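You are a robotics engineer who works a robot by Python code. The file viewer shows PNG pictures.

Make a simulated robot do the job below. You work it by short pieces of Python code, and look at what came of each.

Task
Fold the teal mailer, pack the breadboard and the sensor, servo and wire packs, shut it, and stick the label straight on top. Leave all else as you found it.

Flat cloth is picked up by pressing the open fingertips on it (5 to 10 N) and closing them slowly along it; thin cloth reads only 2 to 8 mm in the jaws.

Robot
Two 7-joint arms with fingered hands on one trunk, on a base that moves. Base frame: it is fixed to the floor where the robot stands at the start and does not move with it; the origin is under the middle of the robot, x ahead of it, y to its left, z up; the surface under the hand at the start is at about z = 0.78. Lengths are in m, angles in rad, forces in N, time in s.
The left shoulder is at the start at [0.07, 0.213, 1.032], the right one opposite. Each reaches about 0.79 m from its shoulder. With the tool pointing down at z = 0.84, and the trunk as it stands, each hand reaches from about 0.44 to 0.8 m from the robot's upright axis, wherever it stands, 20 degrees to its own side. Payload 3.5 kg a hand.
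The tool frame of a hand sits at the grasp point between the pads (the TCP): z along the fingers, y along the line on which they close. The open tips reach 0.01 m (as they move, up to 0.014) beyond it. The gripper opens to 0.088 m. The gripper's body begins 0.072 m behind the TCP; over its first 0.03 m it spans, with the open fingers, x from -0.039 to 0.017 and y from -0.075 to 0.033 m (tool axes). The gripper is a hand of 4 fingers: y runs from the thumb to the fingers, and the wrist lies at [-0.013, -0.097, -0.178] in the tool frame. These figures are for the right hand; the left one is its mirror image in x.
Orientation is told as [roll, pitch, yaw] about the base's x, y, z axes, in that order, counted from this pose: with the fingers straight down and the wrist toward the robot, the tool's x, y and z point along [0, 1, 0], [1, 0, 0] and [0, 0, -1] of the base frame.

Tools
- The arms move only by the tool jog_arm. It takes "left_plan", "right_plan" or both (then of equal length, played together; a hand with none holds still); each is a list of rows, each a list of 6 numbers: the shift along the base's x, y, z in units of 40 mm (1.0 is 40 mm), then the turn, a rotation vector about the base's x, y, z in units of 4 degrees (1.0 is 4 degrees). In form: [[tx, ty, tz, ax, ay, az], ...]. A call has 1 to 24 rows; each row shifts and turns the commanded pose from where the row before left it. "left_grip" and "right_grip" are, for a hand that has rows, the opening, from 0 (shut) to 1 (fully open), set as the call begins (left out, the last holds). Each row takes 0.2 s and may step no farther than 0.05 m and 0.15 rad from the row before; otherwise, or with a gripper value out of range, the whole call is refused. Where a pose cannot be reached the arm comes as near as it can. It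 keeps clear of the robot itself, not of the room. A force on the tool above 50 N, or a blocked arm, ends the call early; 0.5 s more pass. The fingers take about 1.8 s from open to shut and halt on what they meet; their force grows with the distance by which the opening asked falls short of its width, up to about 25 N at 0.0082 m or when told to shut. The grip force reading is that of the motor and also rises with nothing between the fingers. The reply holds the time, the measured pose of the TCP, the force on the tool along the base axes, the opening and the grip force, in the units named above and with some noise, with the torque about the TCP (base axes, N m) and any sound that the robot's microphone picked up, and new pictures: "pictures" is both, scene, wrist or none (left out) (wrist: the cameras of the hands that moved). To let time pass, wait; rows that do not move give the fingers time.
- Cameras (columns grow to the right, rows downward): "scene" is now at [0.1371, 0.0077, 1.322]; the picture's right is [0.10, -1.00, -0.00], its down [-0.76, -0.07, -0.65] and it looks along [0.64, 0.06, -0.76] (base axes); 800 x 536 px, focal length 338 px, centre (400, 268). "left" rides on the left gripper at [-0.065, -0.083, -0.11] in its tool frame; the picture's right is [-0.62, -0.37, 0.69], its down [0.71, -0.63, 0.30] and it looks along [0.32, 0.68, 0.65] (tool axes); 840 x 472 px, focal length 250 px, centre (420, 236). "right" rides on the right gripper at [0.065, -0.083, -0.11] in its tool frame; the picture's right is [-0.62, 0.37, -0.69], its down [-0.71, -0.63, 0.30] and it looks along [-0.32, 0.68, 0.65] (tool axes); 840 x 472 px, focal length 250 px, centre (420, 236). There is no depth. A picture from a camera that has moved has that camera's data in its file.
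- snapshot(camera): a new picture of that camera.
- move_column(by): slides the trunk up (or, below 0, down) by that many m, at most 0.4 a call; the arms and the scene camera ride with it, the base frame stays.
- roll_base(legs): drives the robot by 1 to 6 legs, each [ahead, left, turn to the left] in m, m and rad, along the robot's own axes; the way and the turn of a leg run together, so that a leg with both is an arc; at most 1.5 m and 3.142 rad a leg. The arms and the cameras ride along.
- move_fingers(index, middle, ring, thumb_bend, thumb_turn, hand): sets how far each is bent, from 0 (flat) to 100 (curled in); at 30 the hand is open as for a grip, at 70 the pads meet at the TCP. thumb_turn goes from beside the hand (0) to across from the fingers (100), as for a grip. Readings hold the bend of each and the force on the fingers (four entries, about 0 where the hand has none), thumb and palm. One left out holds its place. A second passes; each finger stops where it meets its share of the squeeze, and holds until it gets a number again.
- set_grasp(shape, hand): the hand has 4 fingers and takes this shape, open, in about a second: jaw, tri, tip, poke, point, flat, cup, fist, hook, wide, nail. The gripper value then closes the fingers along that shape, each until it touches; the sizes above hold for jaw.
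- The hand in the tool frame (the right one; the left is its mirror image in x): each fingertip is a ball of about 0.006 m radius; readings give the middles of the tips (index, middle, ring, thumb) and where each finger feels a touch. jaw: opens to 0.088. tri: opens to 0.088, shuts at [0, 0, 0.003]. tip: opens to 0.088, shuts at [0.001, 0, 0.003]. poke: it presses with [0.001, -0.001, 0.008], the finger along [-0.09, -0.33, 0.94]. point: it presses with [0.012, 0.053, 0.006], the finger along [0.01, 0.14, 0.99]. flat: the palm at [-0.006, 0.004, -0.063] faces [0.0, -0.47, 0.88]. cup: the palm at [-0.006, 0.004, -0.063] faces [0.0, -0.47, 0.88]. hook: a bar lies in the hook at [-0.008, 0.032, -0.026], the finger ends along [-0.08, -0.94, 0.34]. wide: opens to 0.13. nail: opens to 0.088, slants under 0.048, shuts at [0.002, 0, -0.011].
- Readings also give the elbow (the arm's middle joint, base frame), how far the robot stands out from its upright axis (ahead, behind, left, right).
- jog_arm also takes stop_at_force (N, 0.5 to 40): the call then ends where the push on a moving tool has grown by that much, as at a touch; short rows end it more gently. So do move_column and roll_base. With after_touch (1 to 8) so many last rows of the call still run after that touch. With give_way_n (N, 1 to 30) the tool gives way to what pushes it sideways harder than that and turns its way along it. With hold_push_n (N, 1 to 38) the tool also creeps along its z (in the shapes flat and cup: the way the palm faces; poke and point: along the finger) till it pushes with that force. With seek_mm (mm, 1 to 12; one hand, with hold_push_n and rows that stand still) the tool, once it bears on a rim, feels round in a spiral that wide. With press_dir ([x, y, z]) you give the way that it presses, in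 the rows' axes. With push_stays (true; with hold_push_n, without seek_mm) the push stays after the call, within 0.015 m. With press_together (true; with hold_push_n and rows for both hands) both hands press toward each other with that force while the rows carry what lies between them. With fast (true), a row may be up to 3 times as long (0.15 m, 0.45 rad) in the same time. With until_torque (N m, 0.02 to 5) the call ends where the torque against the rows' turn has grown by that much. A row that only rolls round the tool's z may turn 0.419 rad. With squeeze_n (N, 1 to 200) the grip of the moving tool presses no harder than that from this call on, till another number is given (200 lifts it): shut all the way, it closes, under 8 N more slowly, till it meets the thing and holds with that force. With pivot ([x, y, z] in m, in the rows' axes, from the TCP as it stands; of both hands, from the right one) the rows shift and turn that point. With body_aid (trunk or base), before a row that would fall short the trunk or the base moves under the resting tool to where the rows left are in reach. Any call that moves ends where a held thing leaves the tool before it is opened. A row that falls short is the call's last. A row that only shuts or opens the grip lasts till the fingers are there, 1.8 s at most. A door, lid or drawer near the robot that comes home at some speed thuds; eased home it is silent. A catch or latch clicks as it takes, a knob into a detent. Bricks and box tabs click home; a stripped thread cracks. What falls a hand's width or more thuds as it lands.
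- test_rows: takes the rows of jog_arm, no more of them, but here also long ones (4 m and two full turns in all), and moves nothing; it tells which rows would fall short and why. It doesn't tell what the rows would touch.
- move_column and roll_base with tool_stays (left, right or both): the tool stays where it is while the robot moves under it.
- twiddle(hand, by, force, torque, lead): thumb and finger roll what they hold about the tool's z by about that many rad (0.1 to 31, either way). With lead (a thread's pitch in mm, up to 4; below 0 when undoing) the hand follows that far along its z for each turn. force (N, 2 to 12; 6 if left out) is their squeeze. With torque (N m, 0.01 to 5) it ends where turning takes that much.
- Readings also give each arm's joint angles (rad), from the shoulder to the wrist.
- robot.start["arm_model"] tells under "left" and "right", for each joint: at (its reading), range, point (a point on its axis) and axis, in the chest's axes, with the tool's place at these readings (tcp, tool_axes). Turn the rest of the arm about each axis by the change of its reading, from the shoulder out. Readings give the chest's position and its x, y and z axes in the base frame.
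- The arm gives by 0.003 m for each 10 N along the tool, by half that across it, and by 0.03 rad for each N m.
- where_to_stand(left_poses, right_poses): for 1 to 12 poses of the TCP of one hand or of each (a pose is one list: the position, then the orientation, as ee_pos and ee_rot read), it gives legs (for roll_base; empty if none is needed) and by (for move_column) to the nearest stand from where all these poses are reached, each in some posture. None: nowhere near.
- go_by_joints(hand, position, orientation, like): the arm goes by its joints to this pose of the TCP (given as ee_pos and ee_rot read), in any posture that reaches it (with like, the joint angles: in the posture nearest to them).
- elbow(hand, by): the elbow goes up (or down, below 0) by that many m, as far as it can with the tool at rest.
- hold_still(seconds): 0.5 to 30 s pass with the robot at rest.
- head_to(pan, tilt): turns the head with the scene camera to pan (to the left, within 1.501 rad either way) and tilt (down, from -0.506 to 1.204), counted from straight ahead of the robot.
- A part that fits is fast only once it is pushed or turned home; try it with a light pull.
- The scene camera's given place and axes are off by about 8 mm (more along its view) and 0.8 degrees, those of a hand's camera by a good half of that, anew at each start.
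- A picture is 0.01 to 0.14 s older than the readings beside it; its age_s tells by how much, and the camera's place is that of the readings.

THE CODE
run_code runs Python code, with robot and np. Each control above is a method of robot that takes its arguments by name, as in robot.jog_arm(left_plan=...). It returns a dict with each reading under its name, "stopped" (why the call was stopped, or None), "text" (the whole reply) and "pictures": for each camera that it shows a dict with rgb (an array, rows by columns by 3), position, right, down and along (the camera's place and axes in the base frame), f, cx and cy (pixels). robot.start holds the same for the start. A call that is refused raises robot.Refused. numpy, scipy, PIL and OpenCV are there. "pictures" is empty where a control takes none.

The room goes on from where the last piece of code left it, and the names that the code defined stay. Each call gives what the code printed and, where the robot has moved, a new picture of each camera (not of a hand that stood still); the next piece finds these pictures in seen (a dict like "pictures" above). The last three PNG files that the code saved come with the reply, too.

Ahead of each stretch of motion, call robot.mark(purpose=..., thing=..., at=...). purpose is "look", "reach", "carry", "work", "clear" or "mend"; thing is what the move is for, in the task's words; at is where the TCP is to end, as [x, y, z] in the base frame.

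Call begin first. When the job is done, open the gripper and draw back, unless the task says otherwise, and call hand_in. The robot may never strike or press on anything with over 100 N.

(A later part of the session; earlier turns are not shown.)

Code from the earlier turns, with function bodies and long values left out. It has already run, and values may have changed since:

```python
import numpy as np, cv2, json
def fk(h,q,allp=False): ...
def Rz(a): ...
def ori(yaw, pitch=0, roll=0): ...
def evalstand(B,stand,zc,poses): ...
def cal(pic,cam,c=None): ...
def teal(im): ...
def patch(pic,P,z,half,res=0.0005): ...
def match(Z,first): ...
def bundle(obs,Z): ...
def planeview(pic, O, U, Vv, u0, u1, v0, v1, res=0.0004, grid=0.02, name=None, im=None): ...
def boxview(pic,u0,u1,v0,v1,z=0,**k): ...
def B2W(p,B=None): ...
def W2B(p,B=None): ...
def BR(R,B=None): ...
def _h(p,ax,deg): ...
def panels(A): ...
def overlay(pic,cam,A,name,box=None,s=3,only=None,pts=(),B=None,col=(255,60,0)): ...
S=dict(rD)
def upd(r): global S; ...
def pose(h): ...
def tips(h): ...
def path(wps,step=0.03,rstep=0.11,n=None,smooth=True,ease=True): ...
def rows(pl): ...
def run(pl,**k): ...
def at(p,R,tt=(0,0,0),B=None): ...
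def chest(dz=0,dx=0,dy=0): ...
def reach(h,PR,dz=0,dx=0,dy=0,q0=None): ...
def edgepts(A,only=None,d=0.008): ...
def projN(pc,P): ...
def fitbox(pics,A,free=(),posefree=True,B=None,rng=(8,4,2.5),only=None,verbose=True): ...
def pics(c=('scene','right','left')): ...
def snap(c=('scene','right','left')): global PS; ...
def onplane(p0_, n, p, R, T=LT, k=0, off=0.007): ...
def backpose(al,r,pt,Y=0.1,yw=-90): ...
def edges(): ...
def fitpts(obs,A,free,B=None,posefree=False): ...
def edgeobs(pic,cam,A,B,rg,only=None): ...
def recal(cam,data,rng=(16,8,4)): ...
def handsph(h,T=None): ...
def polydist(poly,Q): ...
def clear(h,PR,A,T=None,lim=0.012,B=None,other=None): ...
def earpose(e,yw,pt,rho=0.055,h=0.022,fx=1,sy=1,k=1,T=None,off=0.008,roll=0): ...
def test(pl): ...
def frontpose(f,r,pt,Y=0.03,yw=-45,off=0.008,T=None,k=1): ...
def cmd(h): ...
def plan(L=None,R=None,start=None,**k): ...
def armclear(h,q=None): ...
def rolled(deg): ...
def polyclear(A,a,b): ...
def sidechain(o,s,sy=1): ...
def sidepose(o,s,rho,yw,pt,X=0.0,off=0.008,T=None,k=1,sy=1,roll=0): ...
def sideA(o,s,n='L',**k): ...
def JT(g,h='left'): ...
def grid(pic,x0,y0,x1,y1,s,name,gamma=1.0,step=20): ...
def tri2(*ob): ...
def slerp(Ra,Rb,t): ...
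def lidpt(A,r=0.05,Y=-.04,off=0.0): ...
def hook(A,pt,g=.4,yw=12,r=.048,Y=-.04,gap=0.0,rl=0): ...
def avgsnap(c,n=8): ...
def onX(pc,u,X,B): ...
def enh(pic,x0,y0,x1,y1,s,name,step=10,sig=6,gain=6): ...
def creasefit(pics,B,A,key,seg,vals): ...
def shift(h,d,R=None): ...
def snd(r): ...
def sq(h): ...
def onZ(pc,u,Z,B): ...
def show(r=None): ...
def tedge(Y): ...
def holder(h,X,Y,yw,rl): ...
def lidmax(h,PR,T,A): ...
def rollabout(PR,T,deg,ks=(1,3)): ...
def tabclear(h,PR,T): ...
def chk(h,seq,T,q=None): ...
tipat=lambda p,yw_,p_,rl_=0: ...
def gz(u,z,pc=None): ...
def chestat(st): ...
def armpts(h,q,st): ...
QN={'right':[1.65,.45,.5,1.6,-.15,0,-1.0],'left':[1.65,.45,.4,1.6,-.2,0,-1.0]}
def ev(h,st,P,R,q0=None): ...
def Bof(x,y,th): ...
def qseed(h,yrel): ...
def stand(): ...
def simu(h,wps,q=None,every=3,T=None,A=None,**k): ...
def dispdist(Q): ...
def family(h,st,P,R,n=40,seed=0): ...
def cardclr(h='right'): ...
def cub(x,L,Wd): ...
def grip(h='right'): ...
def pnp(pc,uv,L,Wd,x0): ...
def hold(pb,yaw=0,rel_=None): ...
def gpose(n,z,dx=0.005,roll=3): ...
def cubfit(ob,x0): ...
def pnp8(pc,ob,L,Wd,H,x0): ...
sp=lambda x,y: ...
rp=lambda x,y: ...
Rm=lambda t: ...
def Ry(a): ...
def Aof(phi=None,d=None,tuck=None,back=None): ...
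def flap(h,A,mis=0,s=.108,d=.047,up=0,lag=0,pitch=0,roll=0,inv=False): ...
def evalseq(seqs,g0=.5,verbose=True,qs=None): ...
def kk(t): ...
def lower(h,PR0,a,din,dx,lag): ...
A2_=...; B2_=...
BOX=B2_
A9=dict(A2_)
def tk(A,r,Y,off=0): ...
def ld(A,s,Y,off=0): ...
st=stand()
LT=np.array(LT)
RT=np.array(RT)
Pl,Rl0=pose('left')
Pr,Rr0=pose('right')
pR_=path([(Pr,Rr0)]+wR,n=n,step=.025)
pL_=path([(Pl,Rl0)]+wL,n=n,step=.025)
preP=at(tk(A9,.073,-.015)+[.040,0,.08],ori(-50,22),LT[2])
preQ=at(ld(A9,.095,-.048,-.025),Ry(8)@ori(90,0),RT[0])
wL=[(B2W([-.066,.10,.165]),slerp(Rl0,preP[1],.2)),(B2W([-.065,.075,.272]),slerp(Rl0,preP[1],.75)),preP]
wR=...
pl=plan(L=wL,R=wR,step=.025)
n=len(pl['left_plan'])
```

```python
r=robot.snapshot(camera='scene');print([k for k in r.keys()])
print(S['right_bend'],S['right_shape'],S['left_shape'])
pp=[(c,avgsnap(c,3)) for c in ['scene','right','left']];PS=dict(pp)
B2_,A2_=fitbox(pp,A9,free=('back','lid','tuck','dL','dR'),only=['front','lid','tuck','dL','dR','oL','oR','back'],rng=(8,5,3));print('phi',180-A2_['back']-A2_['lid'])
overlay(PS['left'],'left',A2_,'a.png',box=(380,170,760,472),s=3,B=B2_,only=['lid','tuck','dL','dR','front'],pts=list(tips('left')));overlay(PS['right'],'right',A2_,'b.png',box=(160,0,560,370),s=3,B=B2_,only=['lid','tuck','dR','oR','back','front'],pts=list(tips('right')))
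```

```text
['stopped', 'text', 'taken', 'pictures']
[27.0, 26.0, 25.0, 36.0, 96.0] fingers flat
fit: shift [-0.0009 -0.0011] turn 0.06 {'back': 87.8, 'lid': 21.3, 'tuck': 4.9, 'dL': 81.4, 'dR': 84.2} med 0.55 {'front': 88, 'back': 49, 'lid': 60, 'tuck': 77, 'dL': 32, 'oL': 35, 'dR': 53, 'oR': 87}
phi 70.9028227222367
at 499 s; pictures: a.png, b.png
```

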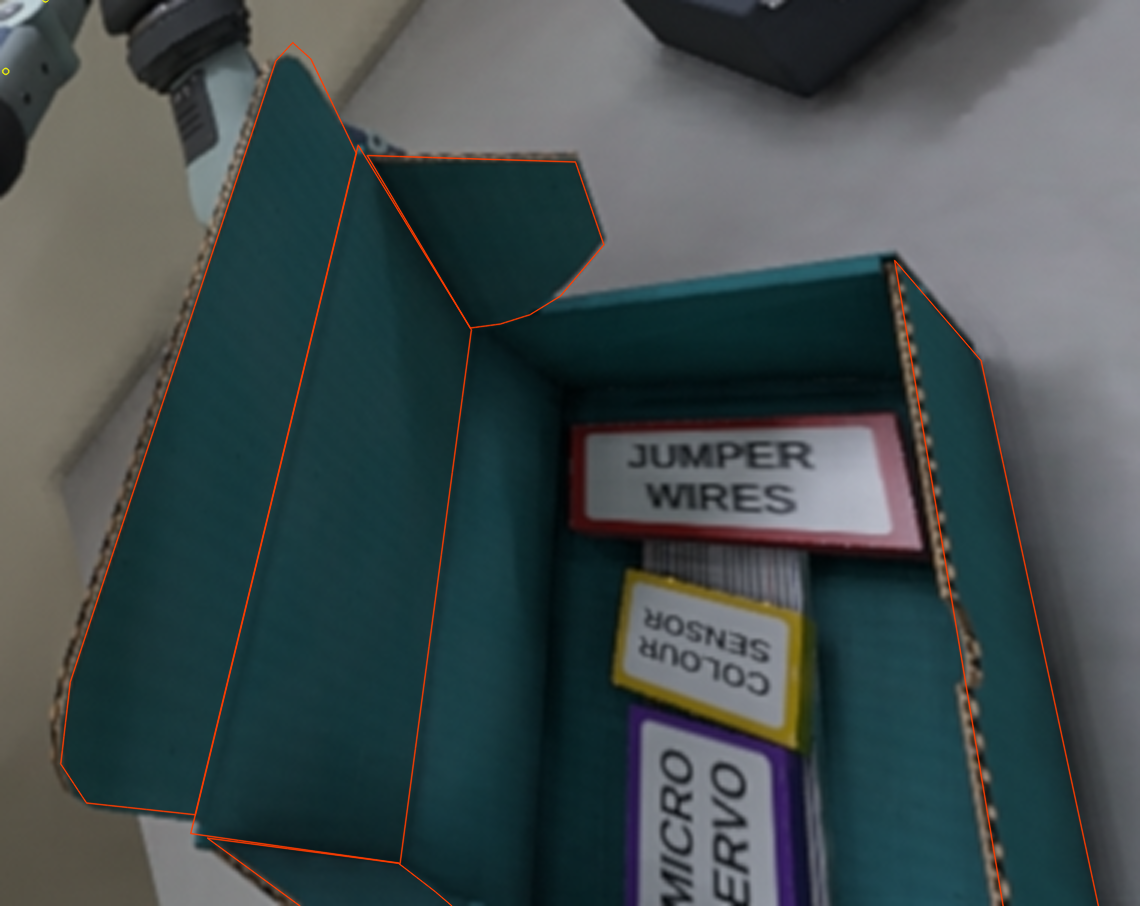

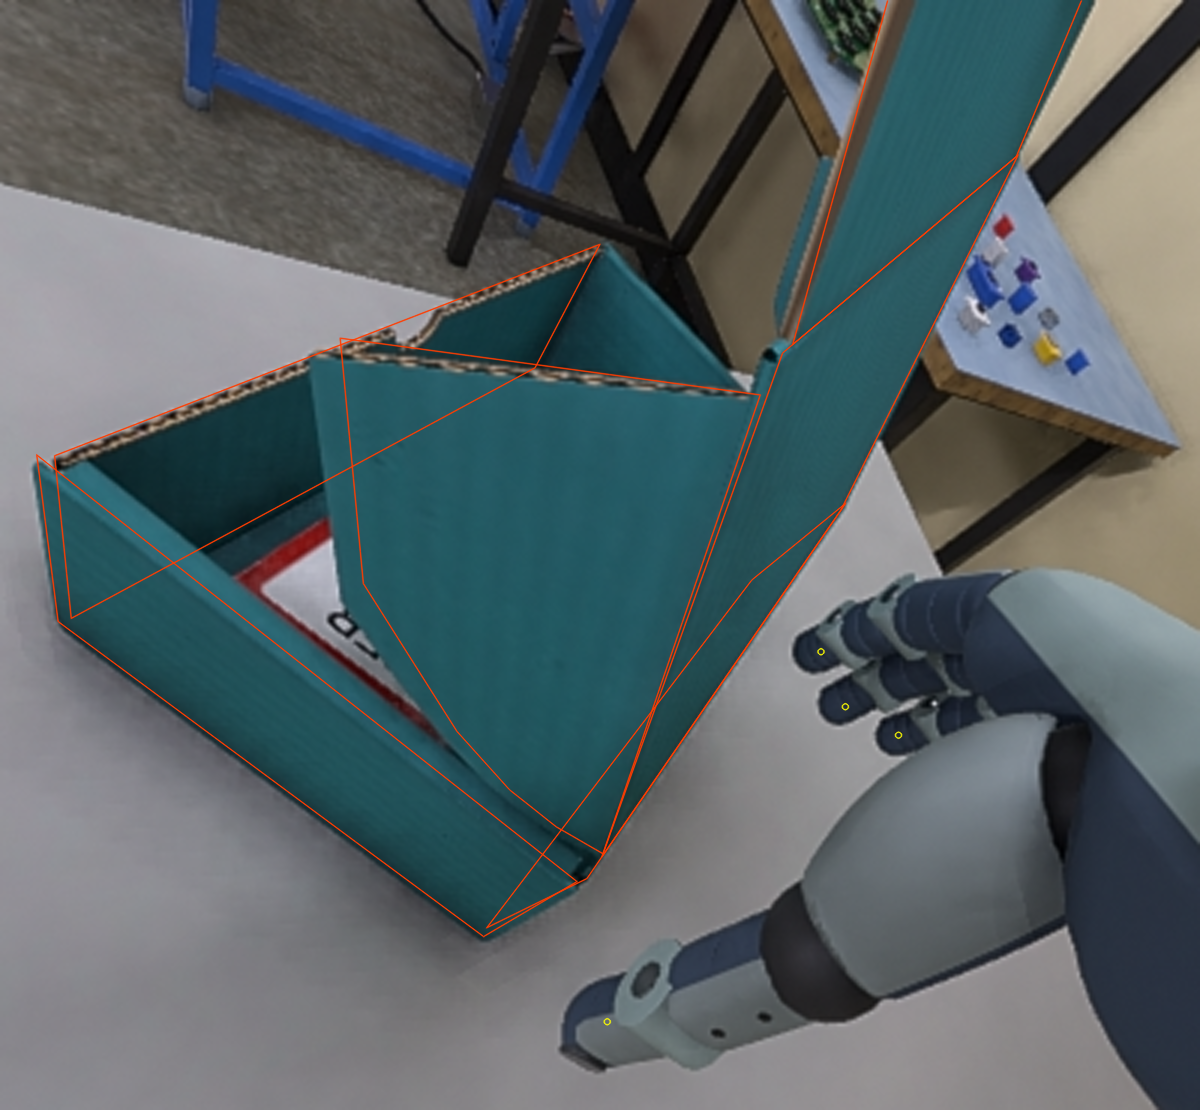

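```python
BOX={'o':(B2_['o']+BOX['o'])/2,'th':(B2_['th']+BOX['th'])/2};A9=dict(A2_);A9.update(back=86.5,lid=22.6,tuck=5.5,dL=80,dR=80)
FL=np.array(S['left_fingertips'])
def fsph(h,T):
    N,C,Rr=handsph(h,T);k=[i for i,n in enumerate(N) if n[:1]=='f' or (n[:3]=='tip' and n!='tip3')];C=C[k];Rr=np.minimum(Rr[k],.0075);N=[N[i] for i in k]
    m=1 if h=='left' else -1
    for i,x in enumerate([-.008,.009,.026]):   # nails
        d=T[i]-np.array([m*x,.024,-.057]);d/=np.linalg.norm(d);b=np.array([0,d[2],-d[1]])
        for sx in (-.003,.003): C=np.vstack([C,T[i]+d*.0075+b*.003+[sx,0,0]]);Rr=np.r_[Rr,.001];N.append('nail%d'%i)
    return N,C,Rr
def touch(h,T,A,panel,p,nrm,Rb,tt,gap=.001):
    N,C,Rr=fsph(h,T);poly=panels(A)[0][panel]
    f=lambda hh:(polydist(poly,p+nrm*hh+(C-tt)@Rb.T)-Rr)
    hh=.05
    for i in range(30): hh-=(f(hh).min()-gap)*.8
    return at(p+nrm*hh,Rb,tt),N[f(hh).argmin()],hh
def Ppose(A,pitch,Y=-.02,ov=.022,yaw=-50):
    e=180-A['back']-A['lid']-A['tuck'];r=.073-ov*np.cos(np.radians(max(e,0)));p=tk(A,r,Y);n=tk(A,r,Y,-1)-p
    return touch('left',FL,A,'tuck',p,n,ori(yaw,pitch),FL[2])
st1=[(70.9,5.5,28),(69.5,18,32),(68,32,37),(66.5,46,40),(65,60,40),(64,72,34),(63,86,26),(62,100,18)]
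PP=[Ppose(Aof(ph,tuck=th),pt) for ph,th,pt in st1]
for (ph,th,pt),(PR,n,hh) in zip(st1,PP): print(ph,th,n,round(hh,4),W2B(PR[0]+PR[1]@FL[2]).round(3),reach('left',PR)[0],clear('left',PR,Aof(ph,tuck=th),T=FL,other=pose('right')))
app=(PP[0][0][0]+Rz(BOX['th'])@[.014,0,.008],PP[0][0][1])
print(W2B(tips('left')[2]))
test(plan(L=[app]+[p[0] for p in PP],step=.015))
```

```text
70.9 5.5 tip0 0.0359 [ 0.039 -0.02   0.297] 0.55 tip0/tuck:1 f1/tuck:4 tip1/tuck:5 f2/tuck:8 palm/tuck:9
69.5 18 tip0 0.0313 [ 0.017 -0.02   0.289] 0.49 tip0/tuck:1 f1/tuck:4 tip1/tuck:4 f2/tuck:7 palm/tuck:10
68 32 tip0 0.0253 [-0.004 -0.02   0.274] 0.47 tip0/tuck:1 tip1/tuck:3 f1/tuck:3 f2/tuck:5 palm/tuck:11
66.5 46 tip1 0.0177 [-0.021 -0.02   0.255] 0.49 tip1/tuck:1 tip0/tuck:1 f1/tuck:3 f2/tuck:4 tip2/tuck:9
65 60 tip1 0.0111 [-0.032 -0.02   0.234] 0.51 tip1/tuck:1 tip0/tuck:3 f1/tuck:5 tip2/tuck:5 f2/tuck:5
64 72 tip1 0.0086 [-0.036 -0.02   0.219] 0.46 tip1/tuck:1 tip2/tuck:3 tip0/tuck:6 f1/tuck:10
63 86 tip1 0.0072 [-0.036 -0.02   0.203] 0.43 tip1/tuck:1 tip2/tuck:1 tip0/tuck:11
62 100 tip2 0.007 [-0.034 -0.02   0.189] 0.42 tip2/tuck:1 tip1/tuck:3
[ 0.0415 -0.0112  0.3647]
18 rows: ok
at 499 s; pictures: scene
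```

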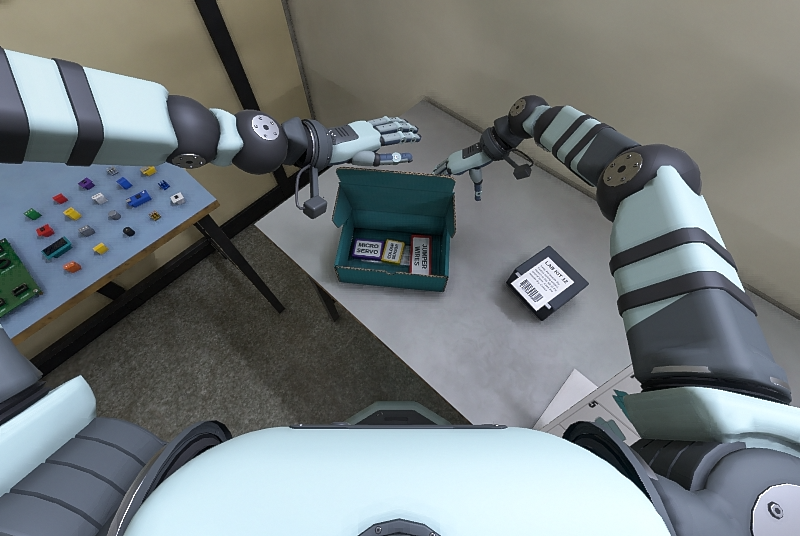

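```python
def Ppose(A,pitch,Y=-.02,ov=.022,yaw=-50):
    e=180-A['back']-A['lid']-A['tuck']
    if e>0: p=tk(A,.073,Y)+[ov,0,0];n=np.array([0,0,1.])
    else: p=tk(A,.073-ov,Y);n=tk(A,.073-ov,Y,-1)-p
    return touch('left',FL,A,'tuck',p,n,ori(yaw,pitch),FL[2])
st1=[(70.9,5.5,30),(69,18,33),(67.3,32,37),(65.6,46,40),(64,60,40),(63,72,34),(62,86,26),(61,100,18)]
PP=[Ppose(Aof(ph,tuck=th),pt,ov=ov) for (ph,th,pt),ov in zip(st1,[.026,.025,.024,.023,.022,.022,.022,.022])]
for (ph,th,pt),(PR,n,hh) in zip(st1,PP): print(ph,th,n,round(hh,4),W2B(PR[0]+PR[1]@FL[2]).round(3),clear('left',PR,Aof(ph,tuck=th),T=FL))
app=(PP[0][0][0]+Rz(BOX['th'])@[.013,0,.009],PP[0][0][1])
upd(robot.move_fingers(index=0,middle=0,ring=0,hand='right'));print(S['right_bend'],S['right_finger forces'],S['left_fingertips'])
pl=plan(L=[app]+[p[0] for p in PP[:5]],step=.012)
robot.mark(purpose='work',thing='tuck flap of the teal mailer',at=PP[-1][0][0].tolist())
if test(pl):
    run(pl,stop_at_force=6);grip('left')
    pp=snap();B2_,A2_=fitbox(pp,Aof(64,tuck=60,d=84),free=('back','lid','tuck'),only=['front','lid','tuck','dL','dR','oL','oR','back'],rng=(14,7,3));print('phi',180-A2_['back']-A2_['lid'])
    overlay(PS['right'],'right',A2_,'b.png',box=(160,0,560,370),s=3,B=B2_,only=['lid','tuck','dR','oR','back','front'])
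```

```text
70.9 5.5 tip0 0.0091 [ 0.029 -0.02   0.3  ] tip0/tuck:1 tip1/tuck:4 f1/tuck:7 f2/tuck:12
69 18 tip0 0.0086 [ 0.007 -0.02   0.288] tip0/tuck:1 tip1/tuck:3 f1/tuck:5 f2/tuck:9 tip2/tuck:12
67.3 32 tip1 0.008 [-0.012 -0.02   0.271] tip1/tuck:1 tip0/tuck:1 f1/tuck:4 f2/tuck:6 tip2/tuck:9
65.6 46 tip1 0.0089 [-0.026 -0.02   0.252] tip1/tuck:1 tip0/tuck:2 f1/tuck:4 f2/tuck:5 tip2/tuck:8
64 60 tip1 0.0092 [-0.035 -0.02   0.231] tip1/tuck:1 tip0/tuck:3 tip2/tuck:5 f1/tuck:5 f2/tuck:6
63 72 tip1 0.0085 [-0.038 -0.02   0.216] tip1/tuck:1 tip2/tuck:2 tip0/tuck:6 f1/tuck:10
62 86 tip1 0.007 [-0.038 -0.02   0.2  ] tip1/tuck:1 tip2/tuck:1 tip0/tuck:11
61 100 tip2 0.007 [-0.035 -0.02   0.187] tip2/tuck:1 tip1/tuck:3
[9.0, 9.0, 5.0, 33.0, 100.0] [0.0, 0.0, 0.0, 0.0, 0.0, 0.0] [[-0.0104, 0.0808, -0.0213], [0.0089, 0.0883, -0.0169], [0.0274, 0.0813, -0.0205], [-0.0337, 0.048, -0.0401]]
17 rows: ok
t 506.7 stopped: stopped in row 14 (left hand): the force on the tool changed by as much as was asked; the commanded pose now lies on the row's line, as far along as the tool got
  left B [-0.0683  0.0011  0.2121] F [-0.2  0.   6.2] w 0.0001 ff [0.0, 0.6, 6.0, 0.0, 0.0, 0.1] q [ 1.77  0.61  0.49  2.08 -0.78  0.32 -1.78]
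  right B [ 0.0871 -0.1272  0.1544] F [ 0.7 -0.2  0. ] w 0.1072 ff [0.0, 0.1, 0.0, 0.0, 0.0, 0.0] q [ 1.61  0.23  0.53  0.68 -0.24 -1.1  -1.38]
gf 0.1 [0.0, 0.0, 0.0, 32.0, 0.0] tips z [1.0622 1.0633 1.0659 1.0559] offs [None, [0.0049, 0.0019, 0.0041], [-0.0011, -0.0038, -0.0002], None]
fit: shift [-0.     -0.0012] turn -0.06 {'back': 87.7, 'lid': 23.8, 'tuck': 72.2} med 0.51 {'front': 78, 'back': 55, 'lid': 71, 'tuck': 34, 'dL': 25, 'oL': 24, 'dR': 44, 'oR': 81}
phi 68.53686999445026
at 507 s; pictures: scene, right, left, b.png
```

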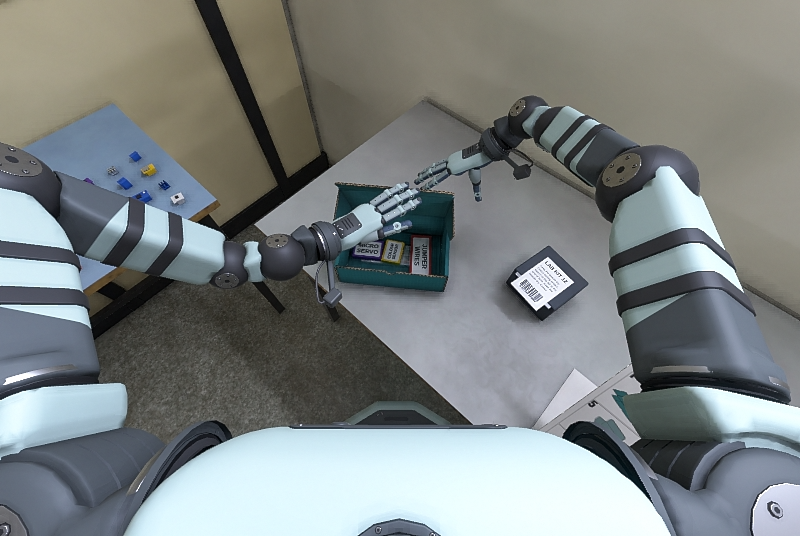

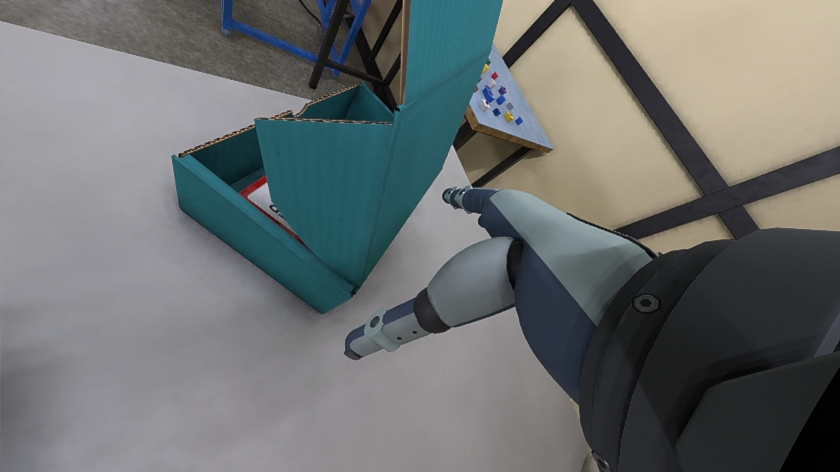

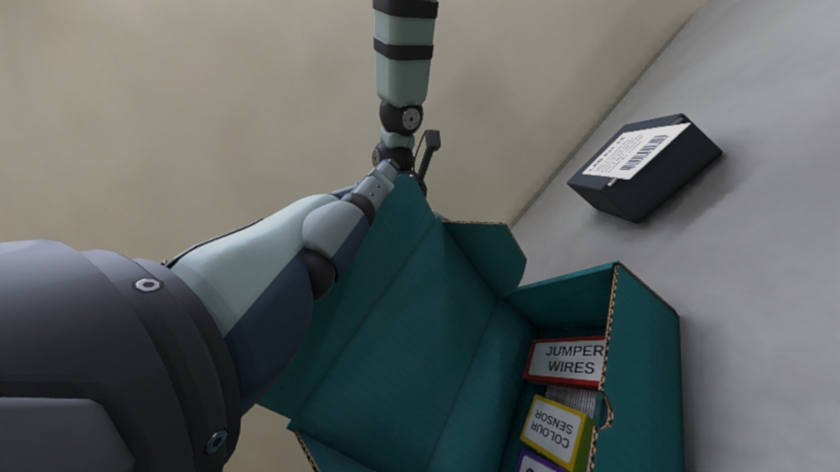

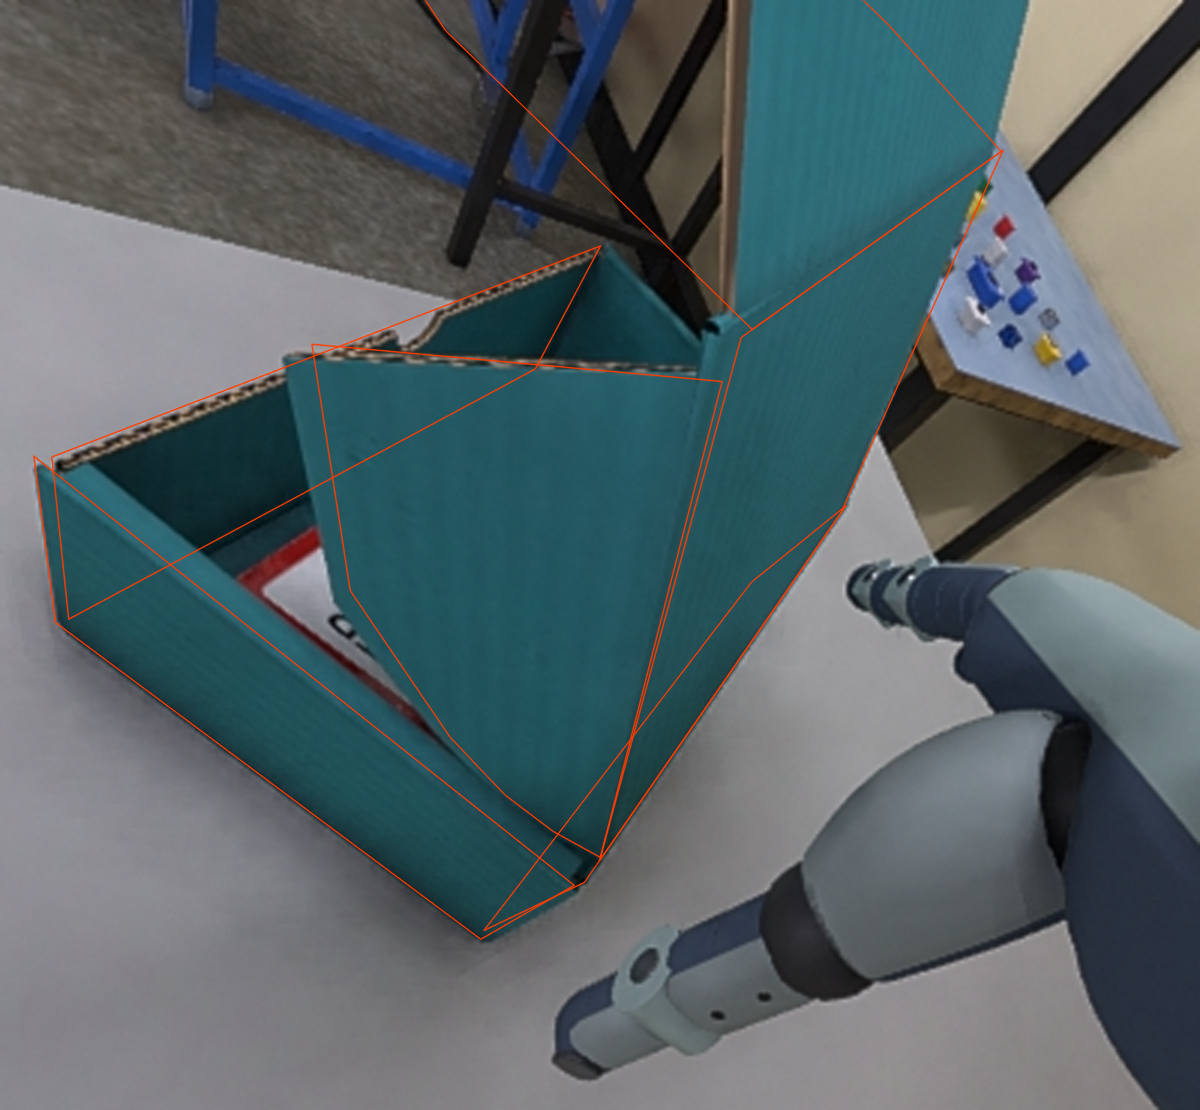

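```python
pp=[(c,avgsnap(c,3)) for c in ['scene','right','left']];PS=dict(pp)
for th in [12,22,32]:
    B2_,A2_=fitbox(pp,Aof(68,tuck=th,d=82),free=('back','lid','tuck','dL','dR'),only=['front','lid','tuck','dL','dR','oL','oR','back'],rng=(10,6,3));print('phi',180-A2_['back']-A2_['lid'])
print('tips',W2B(tips('left'),B2_).round(4),'tuck tip',tk(A2_,.073,0).round(4),'crease',tk(A2_,0,0).round(4))
P,R=pose('left');print([None if t is None else W2B(P+R@np.array(t),B2_).round(4) for t in S['left_touch']],S['left_moment'],S['left_contact_force'],S['left_fingertips'])
overlay(PS['right'],'right',A2_,'b.png',box=(160,0,560,370),s=3,B=B2_,only=['lid','tuck','dR','oR','back','front'])
overlay(PS['left'],'left',A2_,'a.png',box=(240,140,700,472),s=2.8,B=B2_,only=['lid','tuck','dL','dR','front'],pts=list(tips('left')))
overlay(PS['scene'],'scene',A2_,'c.png',box=(320,160,470,270),s=8,B=B2_,only=['lid','tuck'],pts=list(tips('left')))
```

```text
fit: shift [ 0.0003 -0.0012] turn -0.09 {'back': 87.9, 'lid': 23.7, 'tuck': 18.6, 'dL': 82.4, 'dR': 79.8} med 0.55 {'front': 81, 'back': 57, 'lid': 74, 'tuck': 43, 'dL': 24, 'oL': 25, 'dR': 44, 'oR': 84}
phi 68.42999399966568
fit: shift [ 0.0003 -0.0012] turn -0.08 {'back': 87.9, 'lid': 23.7, 'tuck': 18.6, 'dL': 82.4, 'dR': 79.9} med 0.54 {'front': 81, 'back': 57, 'lid': 75, 'tuck': 43, 'dL': 24, 'oL': 25, 'dR': 43, 'oR': 84}
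phi 68.43991775802621
fit: shift [-0.0001 -0.0013] turn -0.04 {'back': 87.6, 'lid': 23.9, 'tuck': 18.6, 'dL': 82.1, 'dR': 79.9} med 0.45 {'front': 75, 'back': 51, 'lid': 73, 'tuck': 46, 'dL': 24, 'oL': 24, 'dR': 45, 'oR': 83}
phi 68.43974615255568
tips [[-0.0449 -0.0426  0.2794]
 [-0.0252 -0.0385  0.2805]
 [-0.0149 -0.0189  0.2831]
 [-0.0867 -0.029   0.2731]] tuck tip [-0.0218  0.      0.2778] crease [0.0253 0.     0.2221]
[None, array([-0.0188, -0.0384,  0.2786]), array([-0.0177, -0.0172,  0.2809]), None] [0.06, -0.32, -0.03] [-0.2, -0.1, 6.2] [[-0.0104, 0.0808, -0.0213], [0.0074, 0.0888, -0.0161], [0.0279, 0.0838, -0.0232], [-0.0337, 0.048, -0.0401]]
at 507 s; pictures: b.png, a.png, c.png
```

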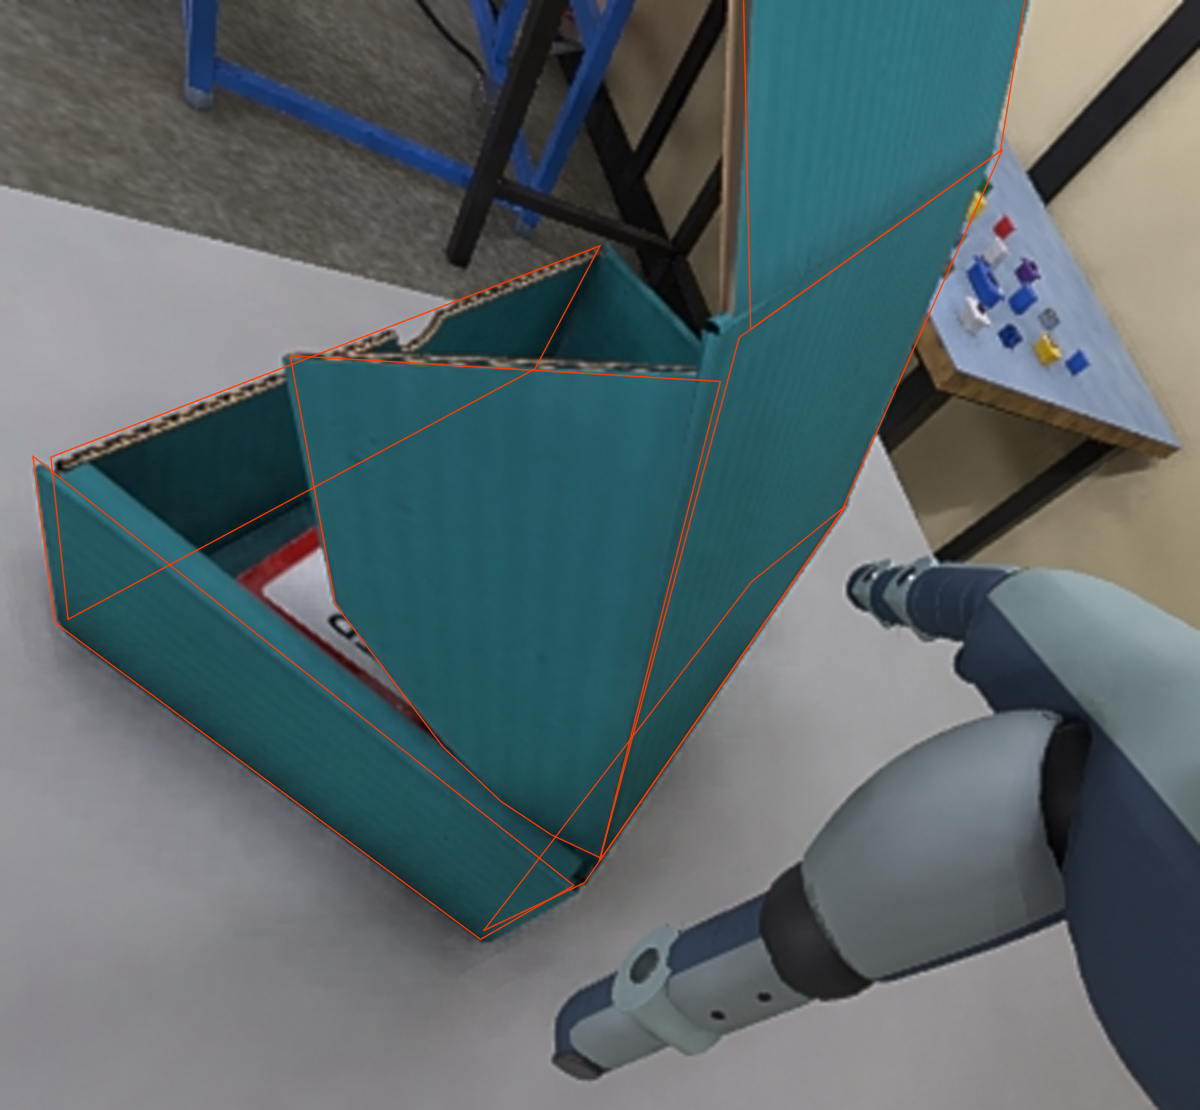

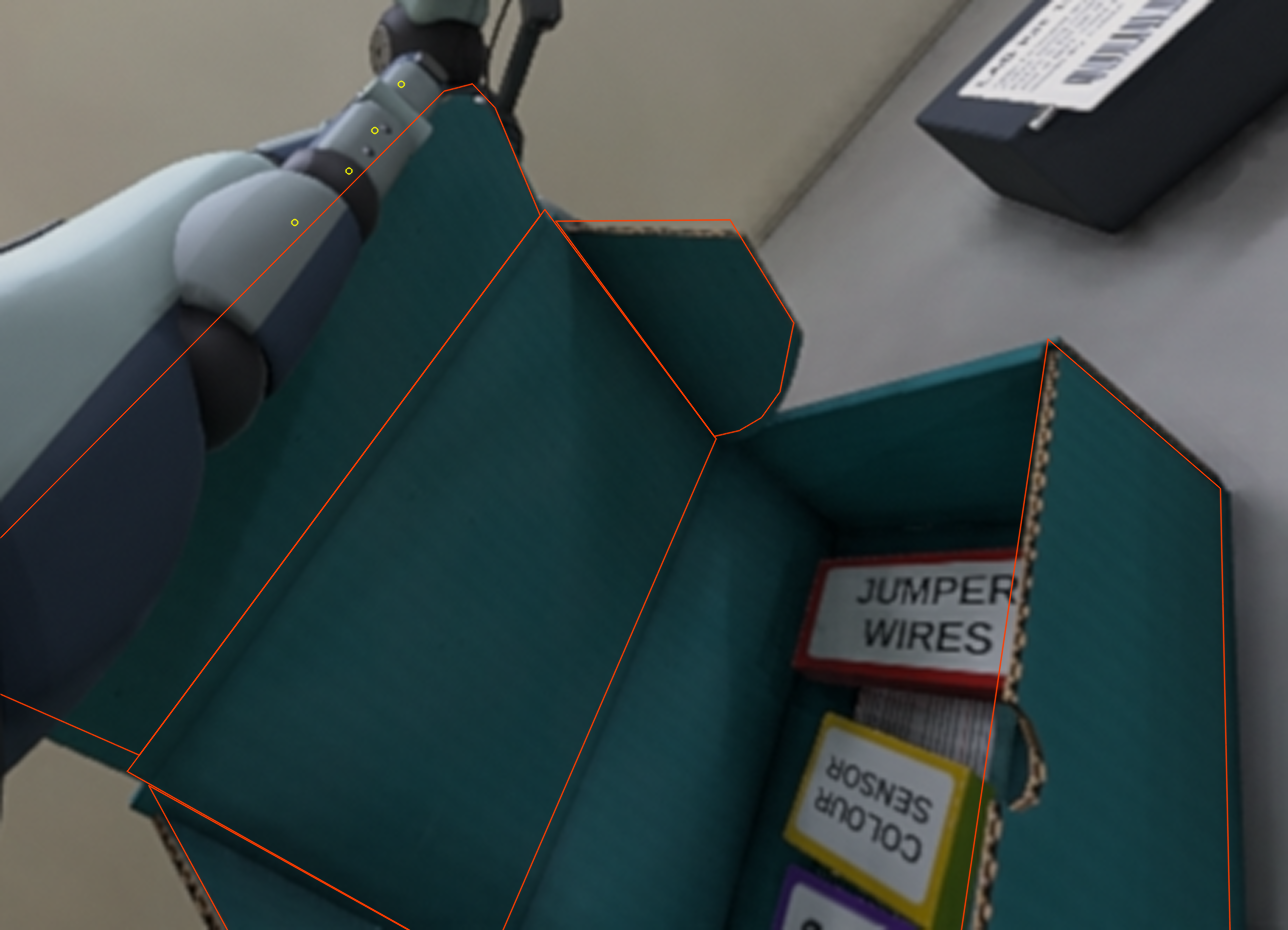

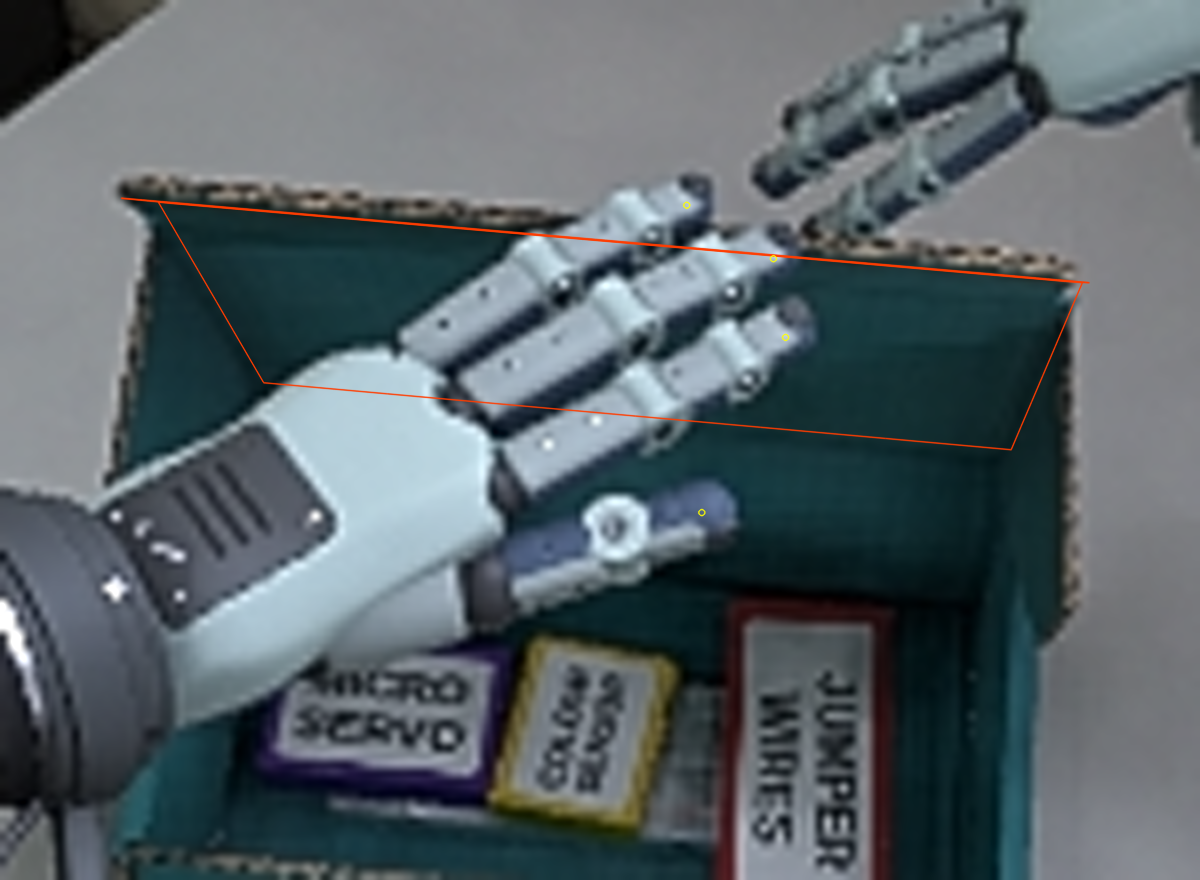

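```python
BOX={'o':(B2_['o']+BOX['o'])/2,'th':(B2_['th']+BOX['th'])/2};A9.update(back=87.5)
FL=np.array([[-0.0104,0.0808,-0.0213],[0.0089,0.0883,-0.0169],[0.0274,0.0813,-0.0205],[-0.0337,0.048,-0.0401]])
st1=[(70.5,11,33,.034,-.001),(68.4,19,34,.034,.004),(68,32,36,.033,.004),(67.5,46,37,.031,.004),(67,60,36,.028,.004),(66.5,72,32,.025,.004)]
def dn(PR,d): return (PR[0]+Rz(BOX['th'])@np.array(d,float),PR[1])
PP=[dn(Ppose(Aof(ph,tuck=th),pt,ov=ov)[0],[0,0,-dz]) for ph,th,pt,ov,dz in st1]
P,R=pose('left')
w=[dn((P,R),[.008,0,.016]),dn(PP[0],[-.002,0,.008])]
print([W2B(p[0]+p[1]@FL[2]).round(3) for p in [(P,R)]+w+PP])
robot.mark(purpose='mend',thing='tuck flap of the teal mailer',at=PP[0][0].tolist())
run(plan(L=w+[PP[0]],step=.012,n=7));grip('left')
pp=snap();B2_,A2_=fitbox(pp,Aof(70,tuck=11,d=80),free=('back','lid','tuck','dL','dR'),only=['front','lid','tuck','dL','dR','oL','oR','back'],rng=(10,6,3));print('phi',180-A2_['back']-A2_['lid'])
print('tips',W2B(tips('left'),B2_).round(4),'tuck tip',tk(A2_,.073,0).round(4))
```

```text
[array([-0.015, -0.02 ,  0.279]), array([-0.007, -0.02 ,  0.295]), array([ 0.026, -0.02 ,  0.302]), array([ 0.028, -0.02 ,  0.294]), array([ 0.012, -0.02 ,  0.28 ]), array([-0.002, -0.02 ,  0.268]), array([-0.014, -0.02 ,  0.252]), array([-0.023, -0.02 ,  0.233]), array([-0.028, -0.02 ,  0.218])]
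t 508.6 stopped: None
  left B [-0.0298  0.0059  0.2313] F [ 0.2 -0.1 -0.3] w 0.0001 ff [0.0, 0.1, 0.0, 0.1, 0.0, 0.0] q [ 1.95  0.55  0.5   1.99 -0.54  0.27 -1.48]
  right B [ 0.0879 -0.1265  0.1542] F [ 0.4 -0.6 -0.4] w 0.1138 ff [0.0, 0.0, 0.0, 0.0, 0.0, 0.0] q [ 1.62  0.23  0.52  0.68 -0.24 -1.1  -1.38]
gf 0.1 [0.0, 0.0, 0.0, 32.0, 0.0] tips z [1.0753 1.0757 1.0749 1.0738] offs []
fit: shift [-0.0007 -0.0017] turn -0.05 {'back': 88.2, 'lid': 23.5, 'tuck': 6.6, 'dL': 79.8, 'dR': 86.4} med 0.58 {'front': 84, 'back': 58, 'lid': 58, 'tuck': 30, 'dL': 17, 'oL': 28, 'dR': 47, 'oR': 89}
phi 68.27325425761342
tips [[-0.0004 -0.0427  0.2925]
 [ 0.0206 -0.0375  0.2929]
 [ 0.0293 -0.0202  0.2921]
 [-0.0425 -0.0287  0.291 ]] tuck tip [-0.0107  0.      0.2862]
at 509 s; pictures: scene, right, left
```

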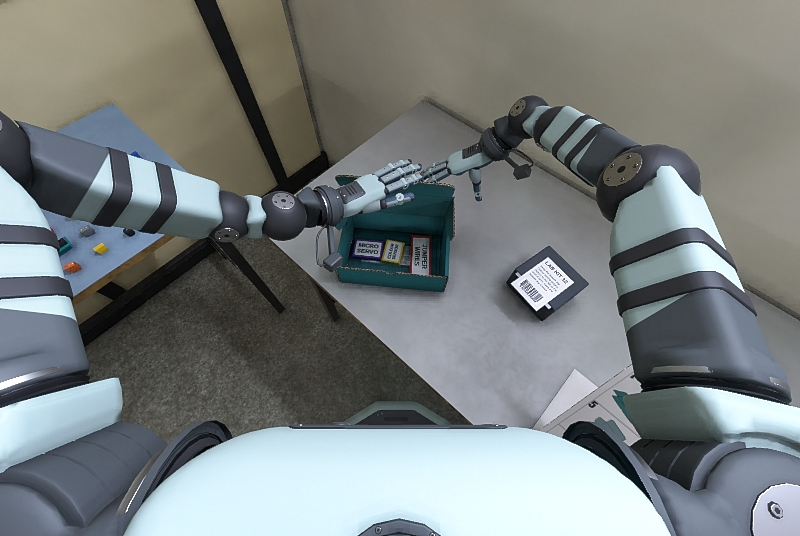

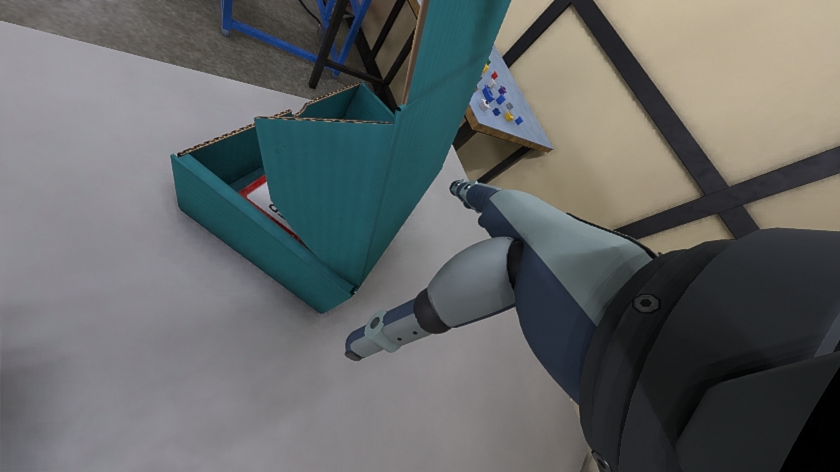

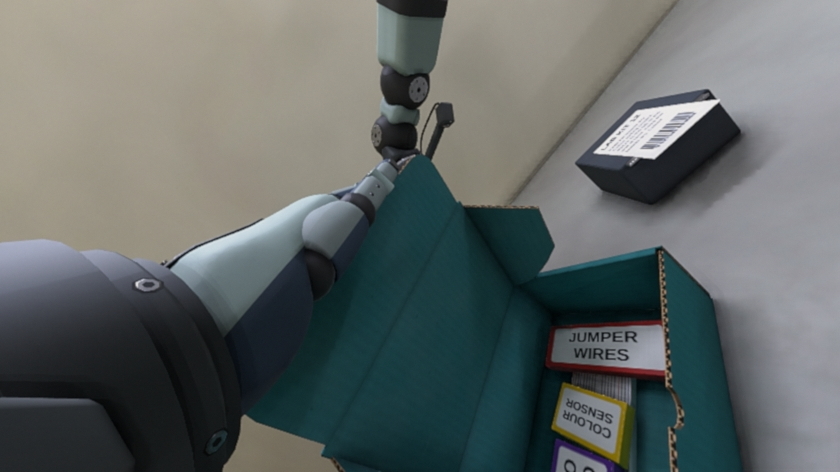

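```python
robot.mark(purpose='work',thing='tuck flap of the teal mailer',at=PP[-1][0].tolist())
w=[dn(pose('left'),[-.003,0,-.006])]+[dn(p,[d,0,0]) for p,d in zip(PP[1:5],[.003,.002,.001,0])]
run(plan(L=w,step=.008),stop_at_force=12);grip('left')
def look(A0,rng=(12,6,3),free=('back','lid','tuck','dL','dR'),n=2,B=None):
    global B2_,A2_,PS
    pp=[(c,avgsnap(c,n)) for c in ['scene','right','left']];PS=dict(pp)
    B2_,A2_=fitbox(pp,A0,free=free,only=['front','lid','tuck','dL','dR','oL','oR','back'],rng=rng,B=B);print('phi',round(180-A2_['back']-A2_['lid'],1),'tuck tip',tk(A2_,.073,0).round(4),'crease',tk(A2_,0,0).round(4))
    for h in ['left','right']:
        P,R=pose(h);print(h,'tips',W2B(tips(h),B2_).round(3).tolist(),'touch',[None if t is None else W2B(P+R@np.array(t),B2_).round(4).tolist() for t in S.get(h+'_touch') or []])
look(Aof(67,tuck=58,d=82))
overlay(PS['right'],'right',A2_,'b.png',box=(160,0,560,370),s=3,B=B2_,only=['lid','tuck','dR','oR','back','front'])
```

```text
t 512.4 stopped: None
  left B [-0.0787  0.0036  0.172 ] F [ 0.4 -1.8  2.7] w 0.0807 ff [1.8, 0.8, 1.7, 0.0, 0.1, 0.0] q [ 1.67  0.57  0.46  2.03 -0.82  0.32 -1.81]
  right B [ 0.0874 -0.1267  0.1543] F [0.3 0.5 0.1] w 0.1192 ff [0.0, 0.0, 0.0, 0.0, 0.0, 0.1] q [ 1.61  0.23  0.53  0.68 -0.24 -1.1  -1.38]
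gf 0.1 [2.0, 0.0, 1.0, 32.0, 0.0] tips z [1.0171 1.0212 1.0181 1.0158] offs [[0.0031, 0.0024, 0.0025], [-0.0008, -0.0196, -0.0112], [0.0003, -0.0299, -0.0228], None]
fit: shift [ 0.0006 -0.0017] turn 0.32 {'back': 88.5, 'lid': 24.2, 'tuck': 56.0, 'dL': 80.7, 'dR': 88.0} med 0.47 {'front': 92, 'back': 48, 'lid': 81, 'tuck': 54, 'dL': 34, 'oL': 18, 'dR': 45, 'oR': 88}
phi 67.3 tuck tip [-0.0502  0.      0.2354] crease [0.0213 0.     0.221 ]
left tips [[-0.053, -0.04, 0.234], [-0.033, -0.036, 0.238], [-0.023, -0.018, 0.235], [-0.095, -0.027, 0.233]] touch [[-0.048, -0.0404, 0.2337], [-0.0475, -0.019, 0.2357], [-0.0473, 0.011, 0.2359], None]
right tips [[0.081, -0.041, 0.179], [0.098, -0.037, 0.169], [0.117, -0.044, 0.171], [0.082, -0.172, 0.153]] touch []
at 512 s; pictures: scene, right, left, b.png
```

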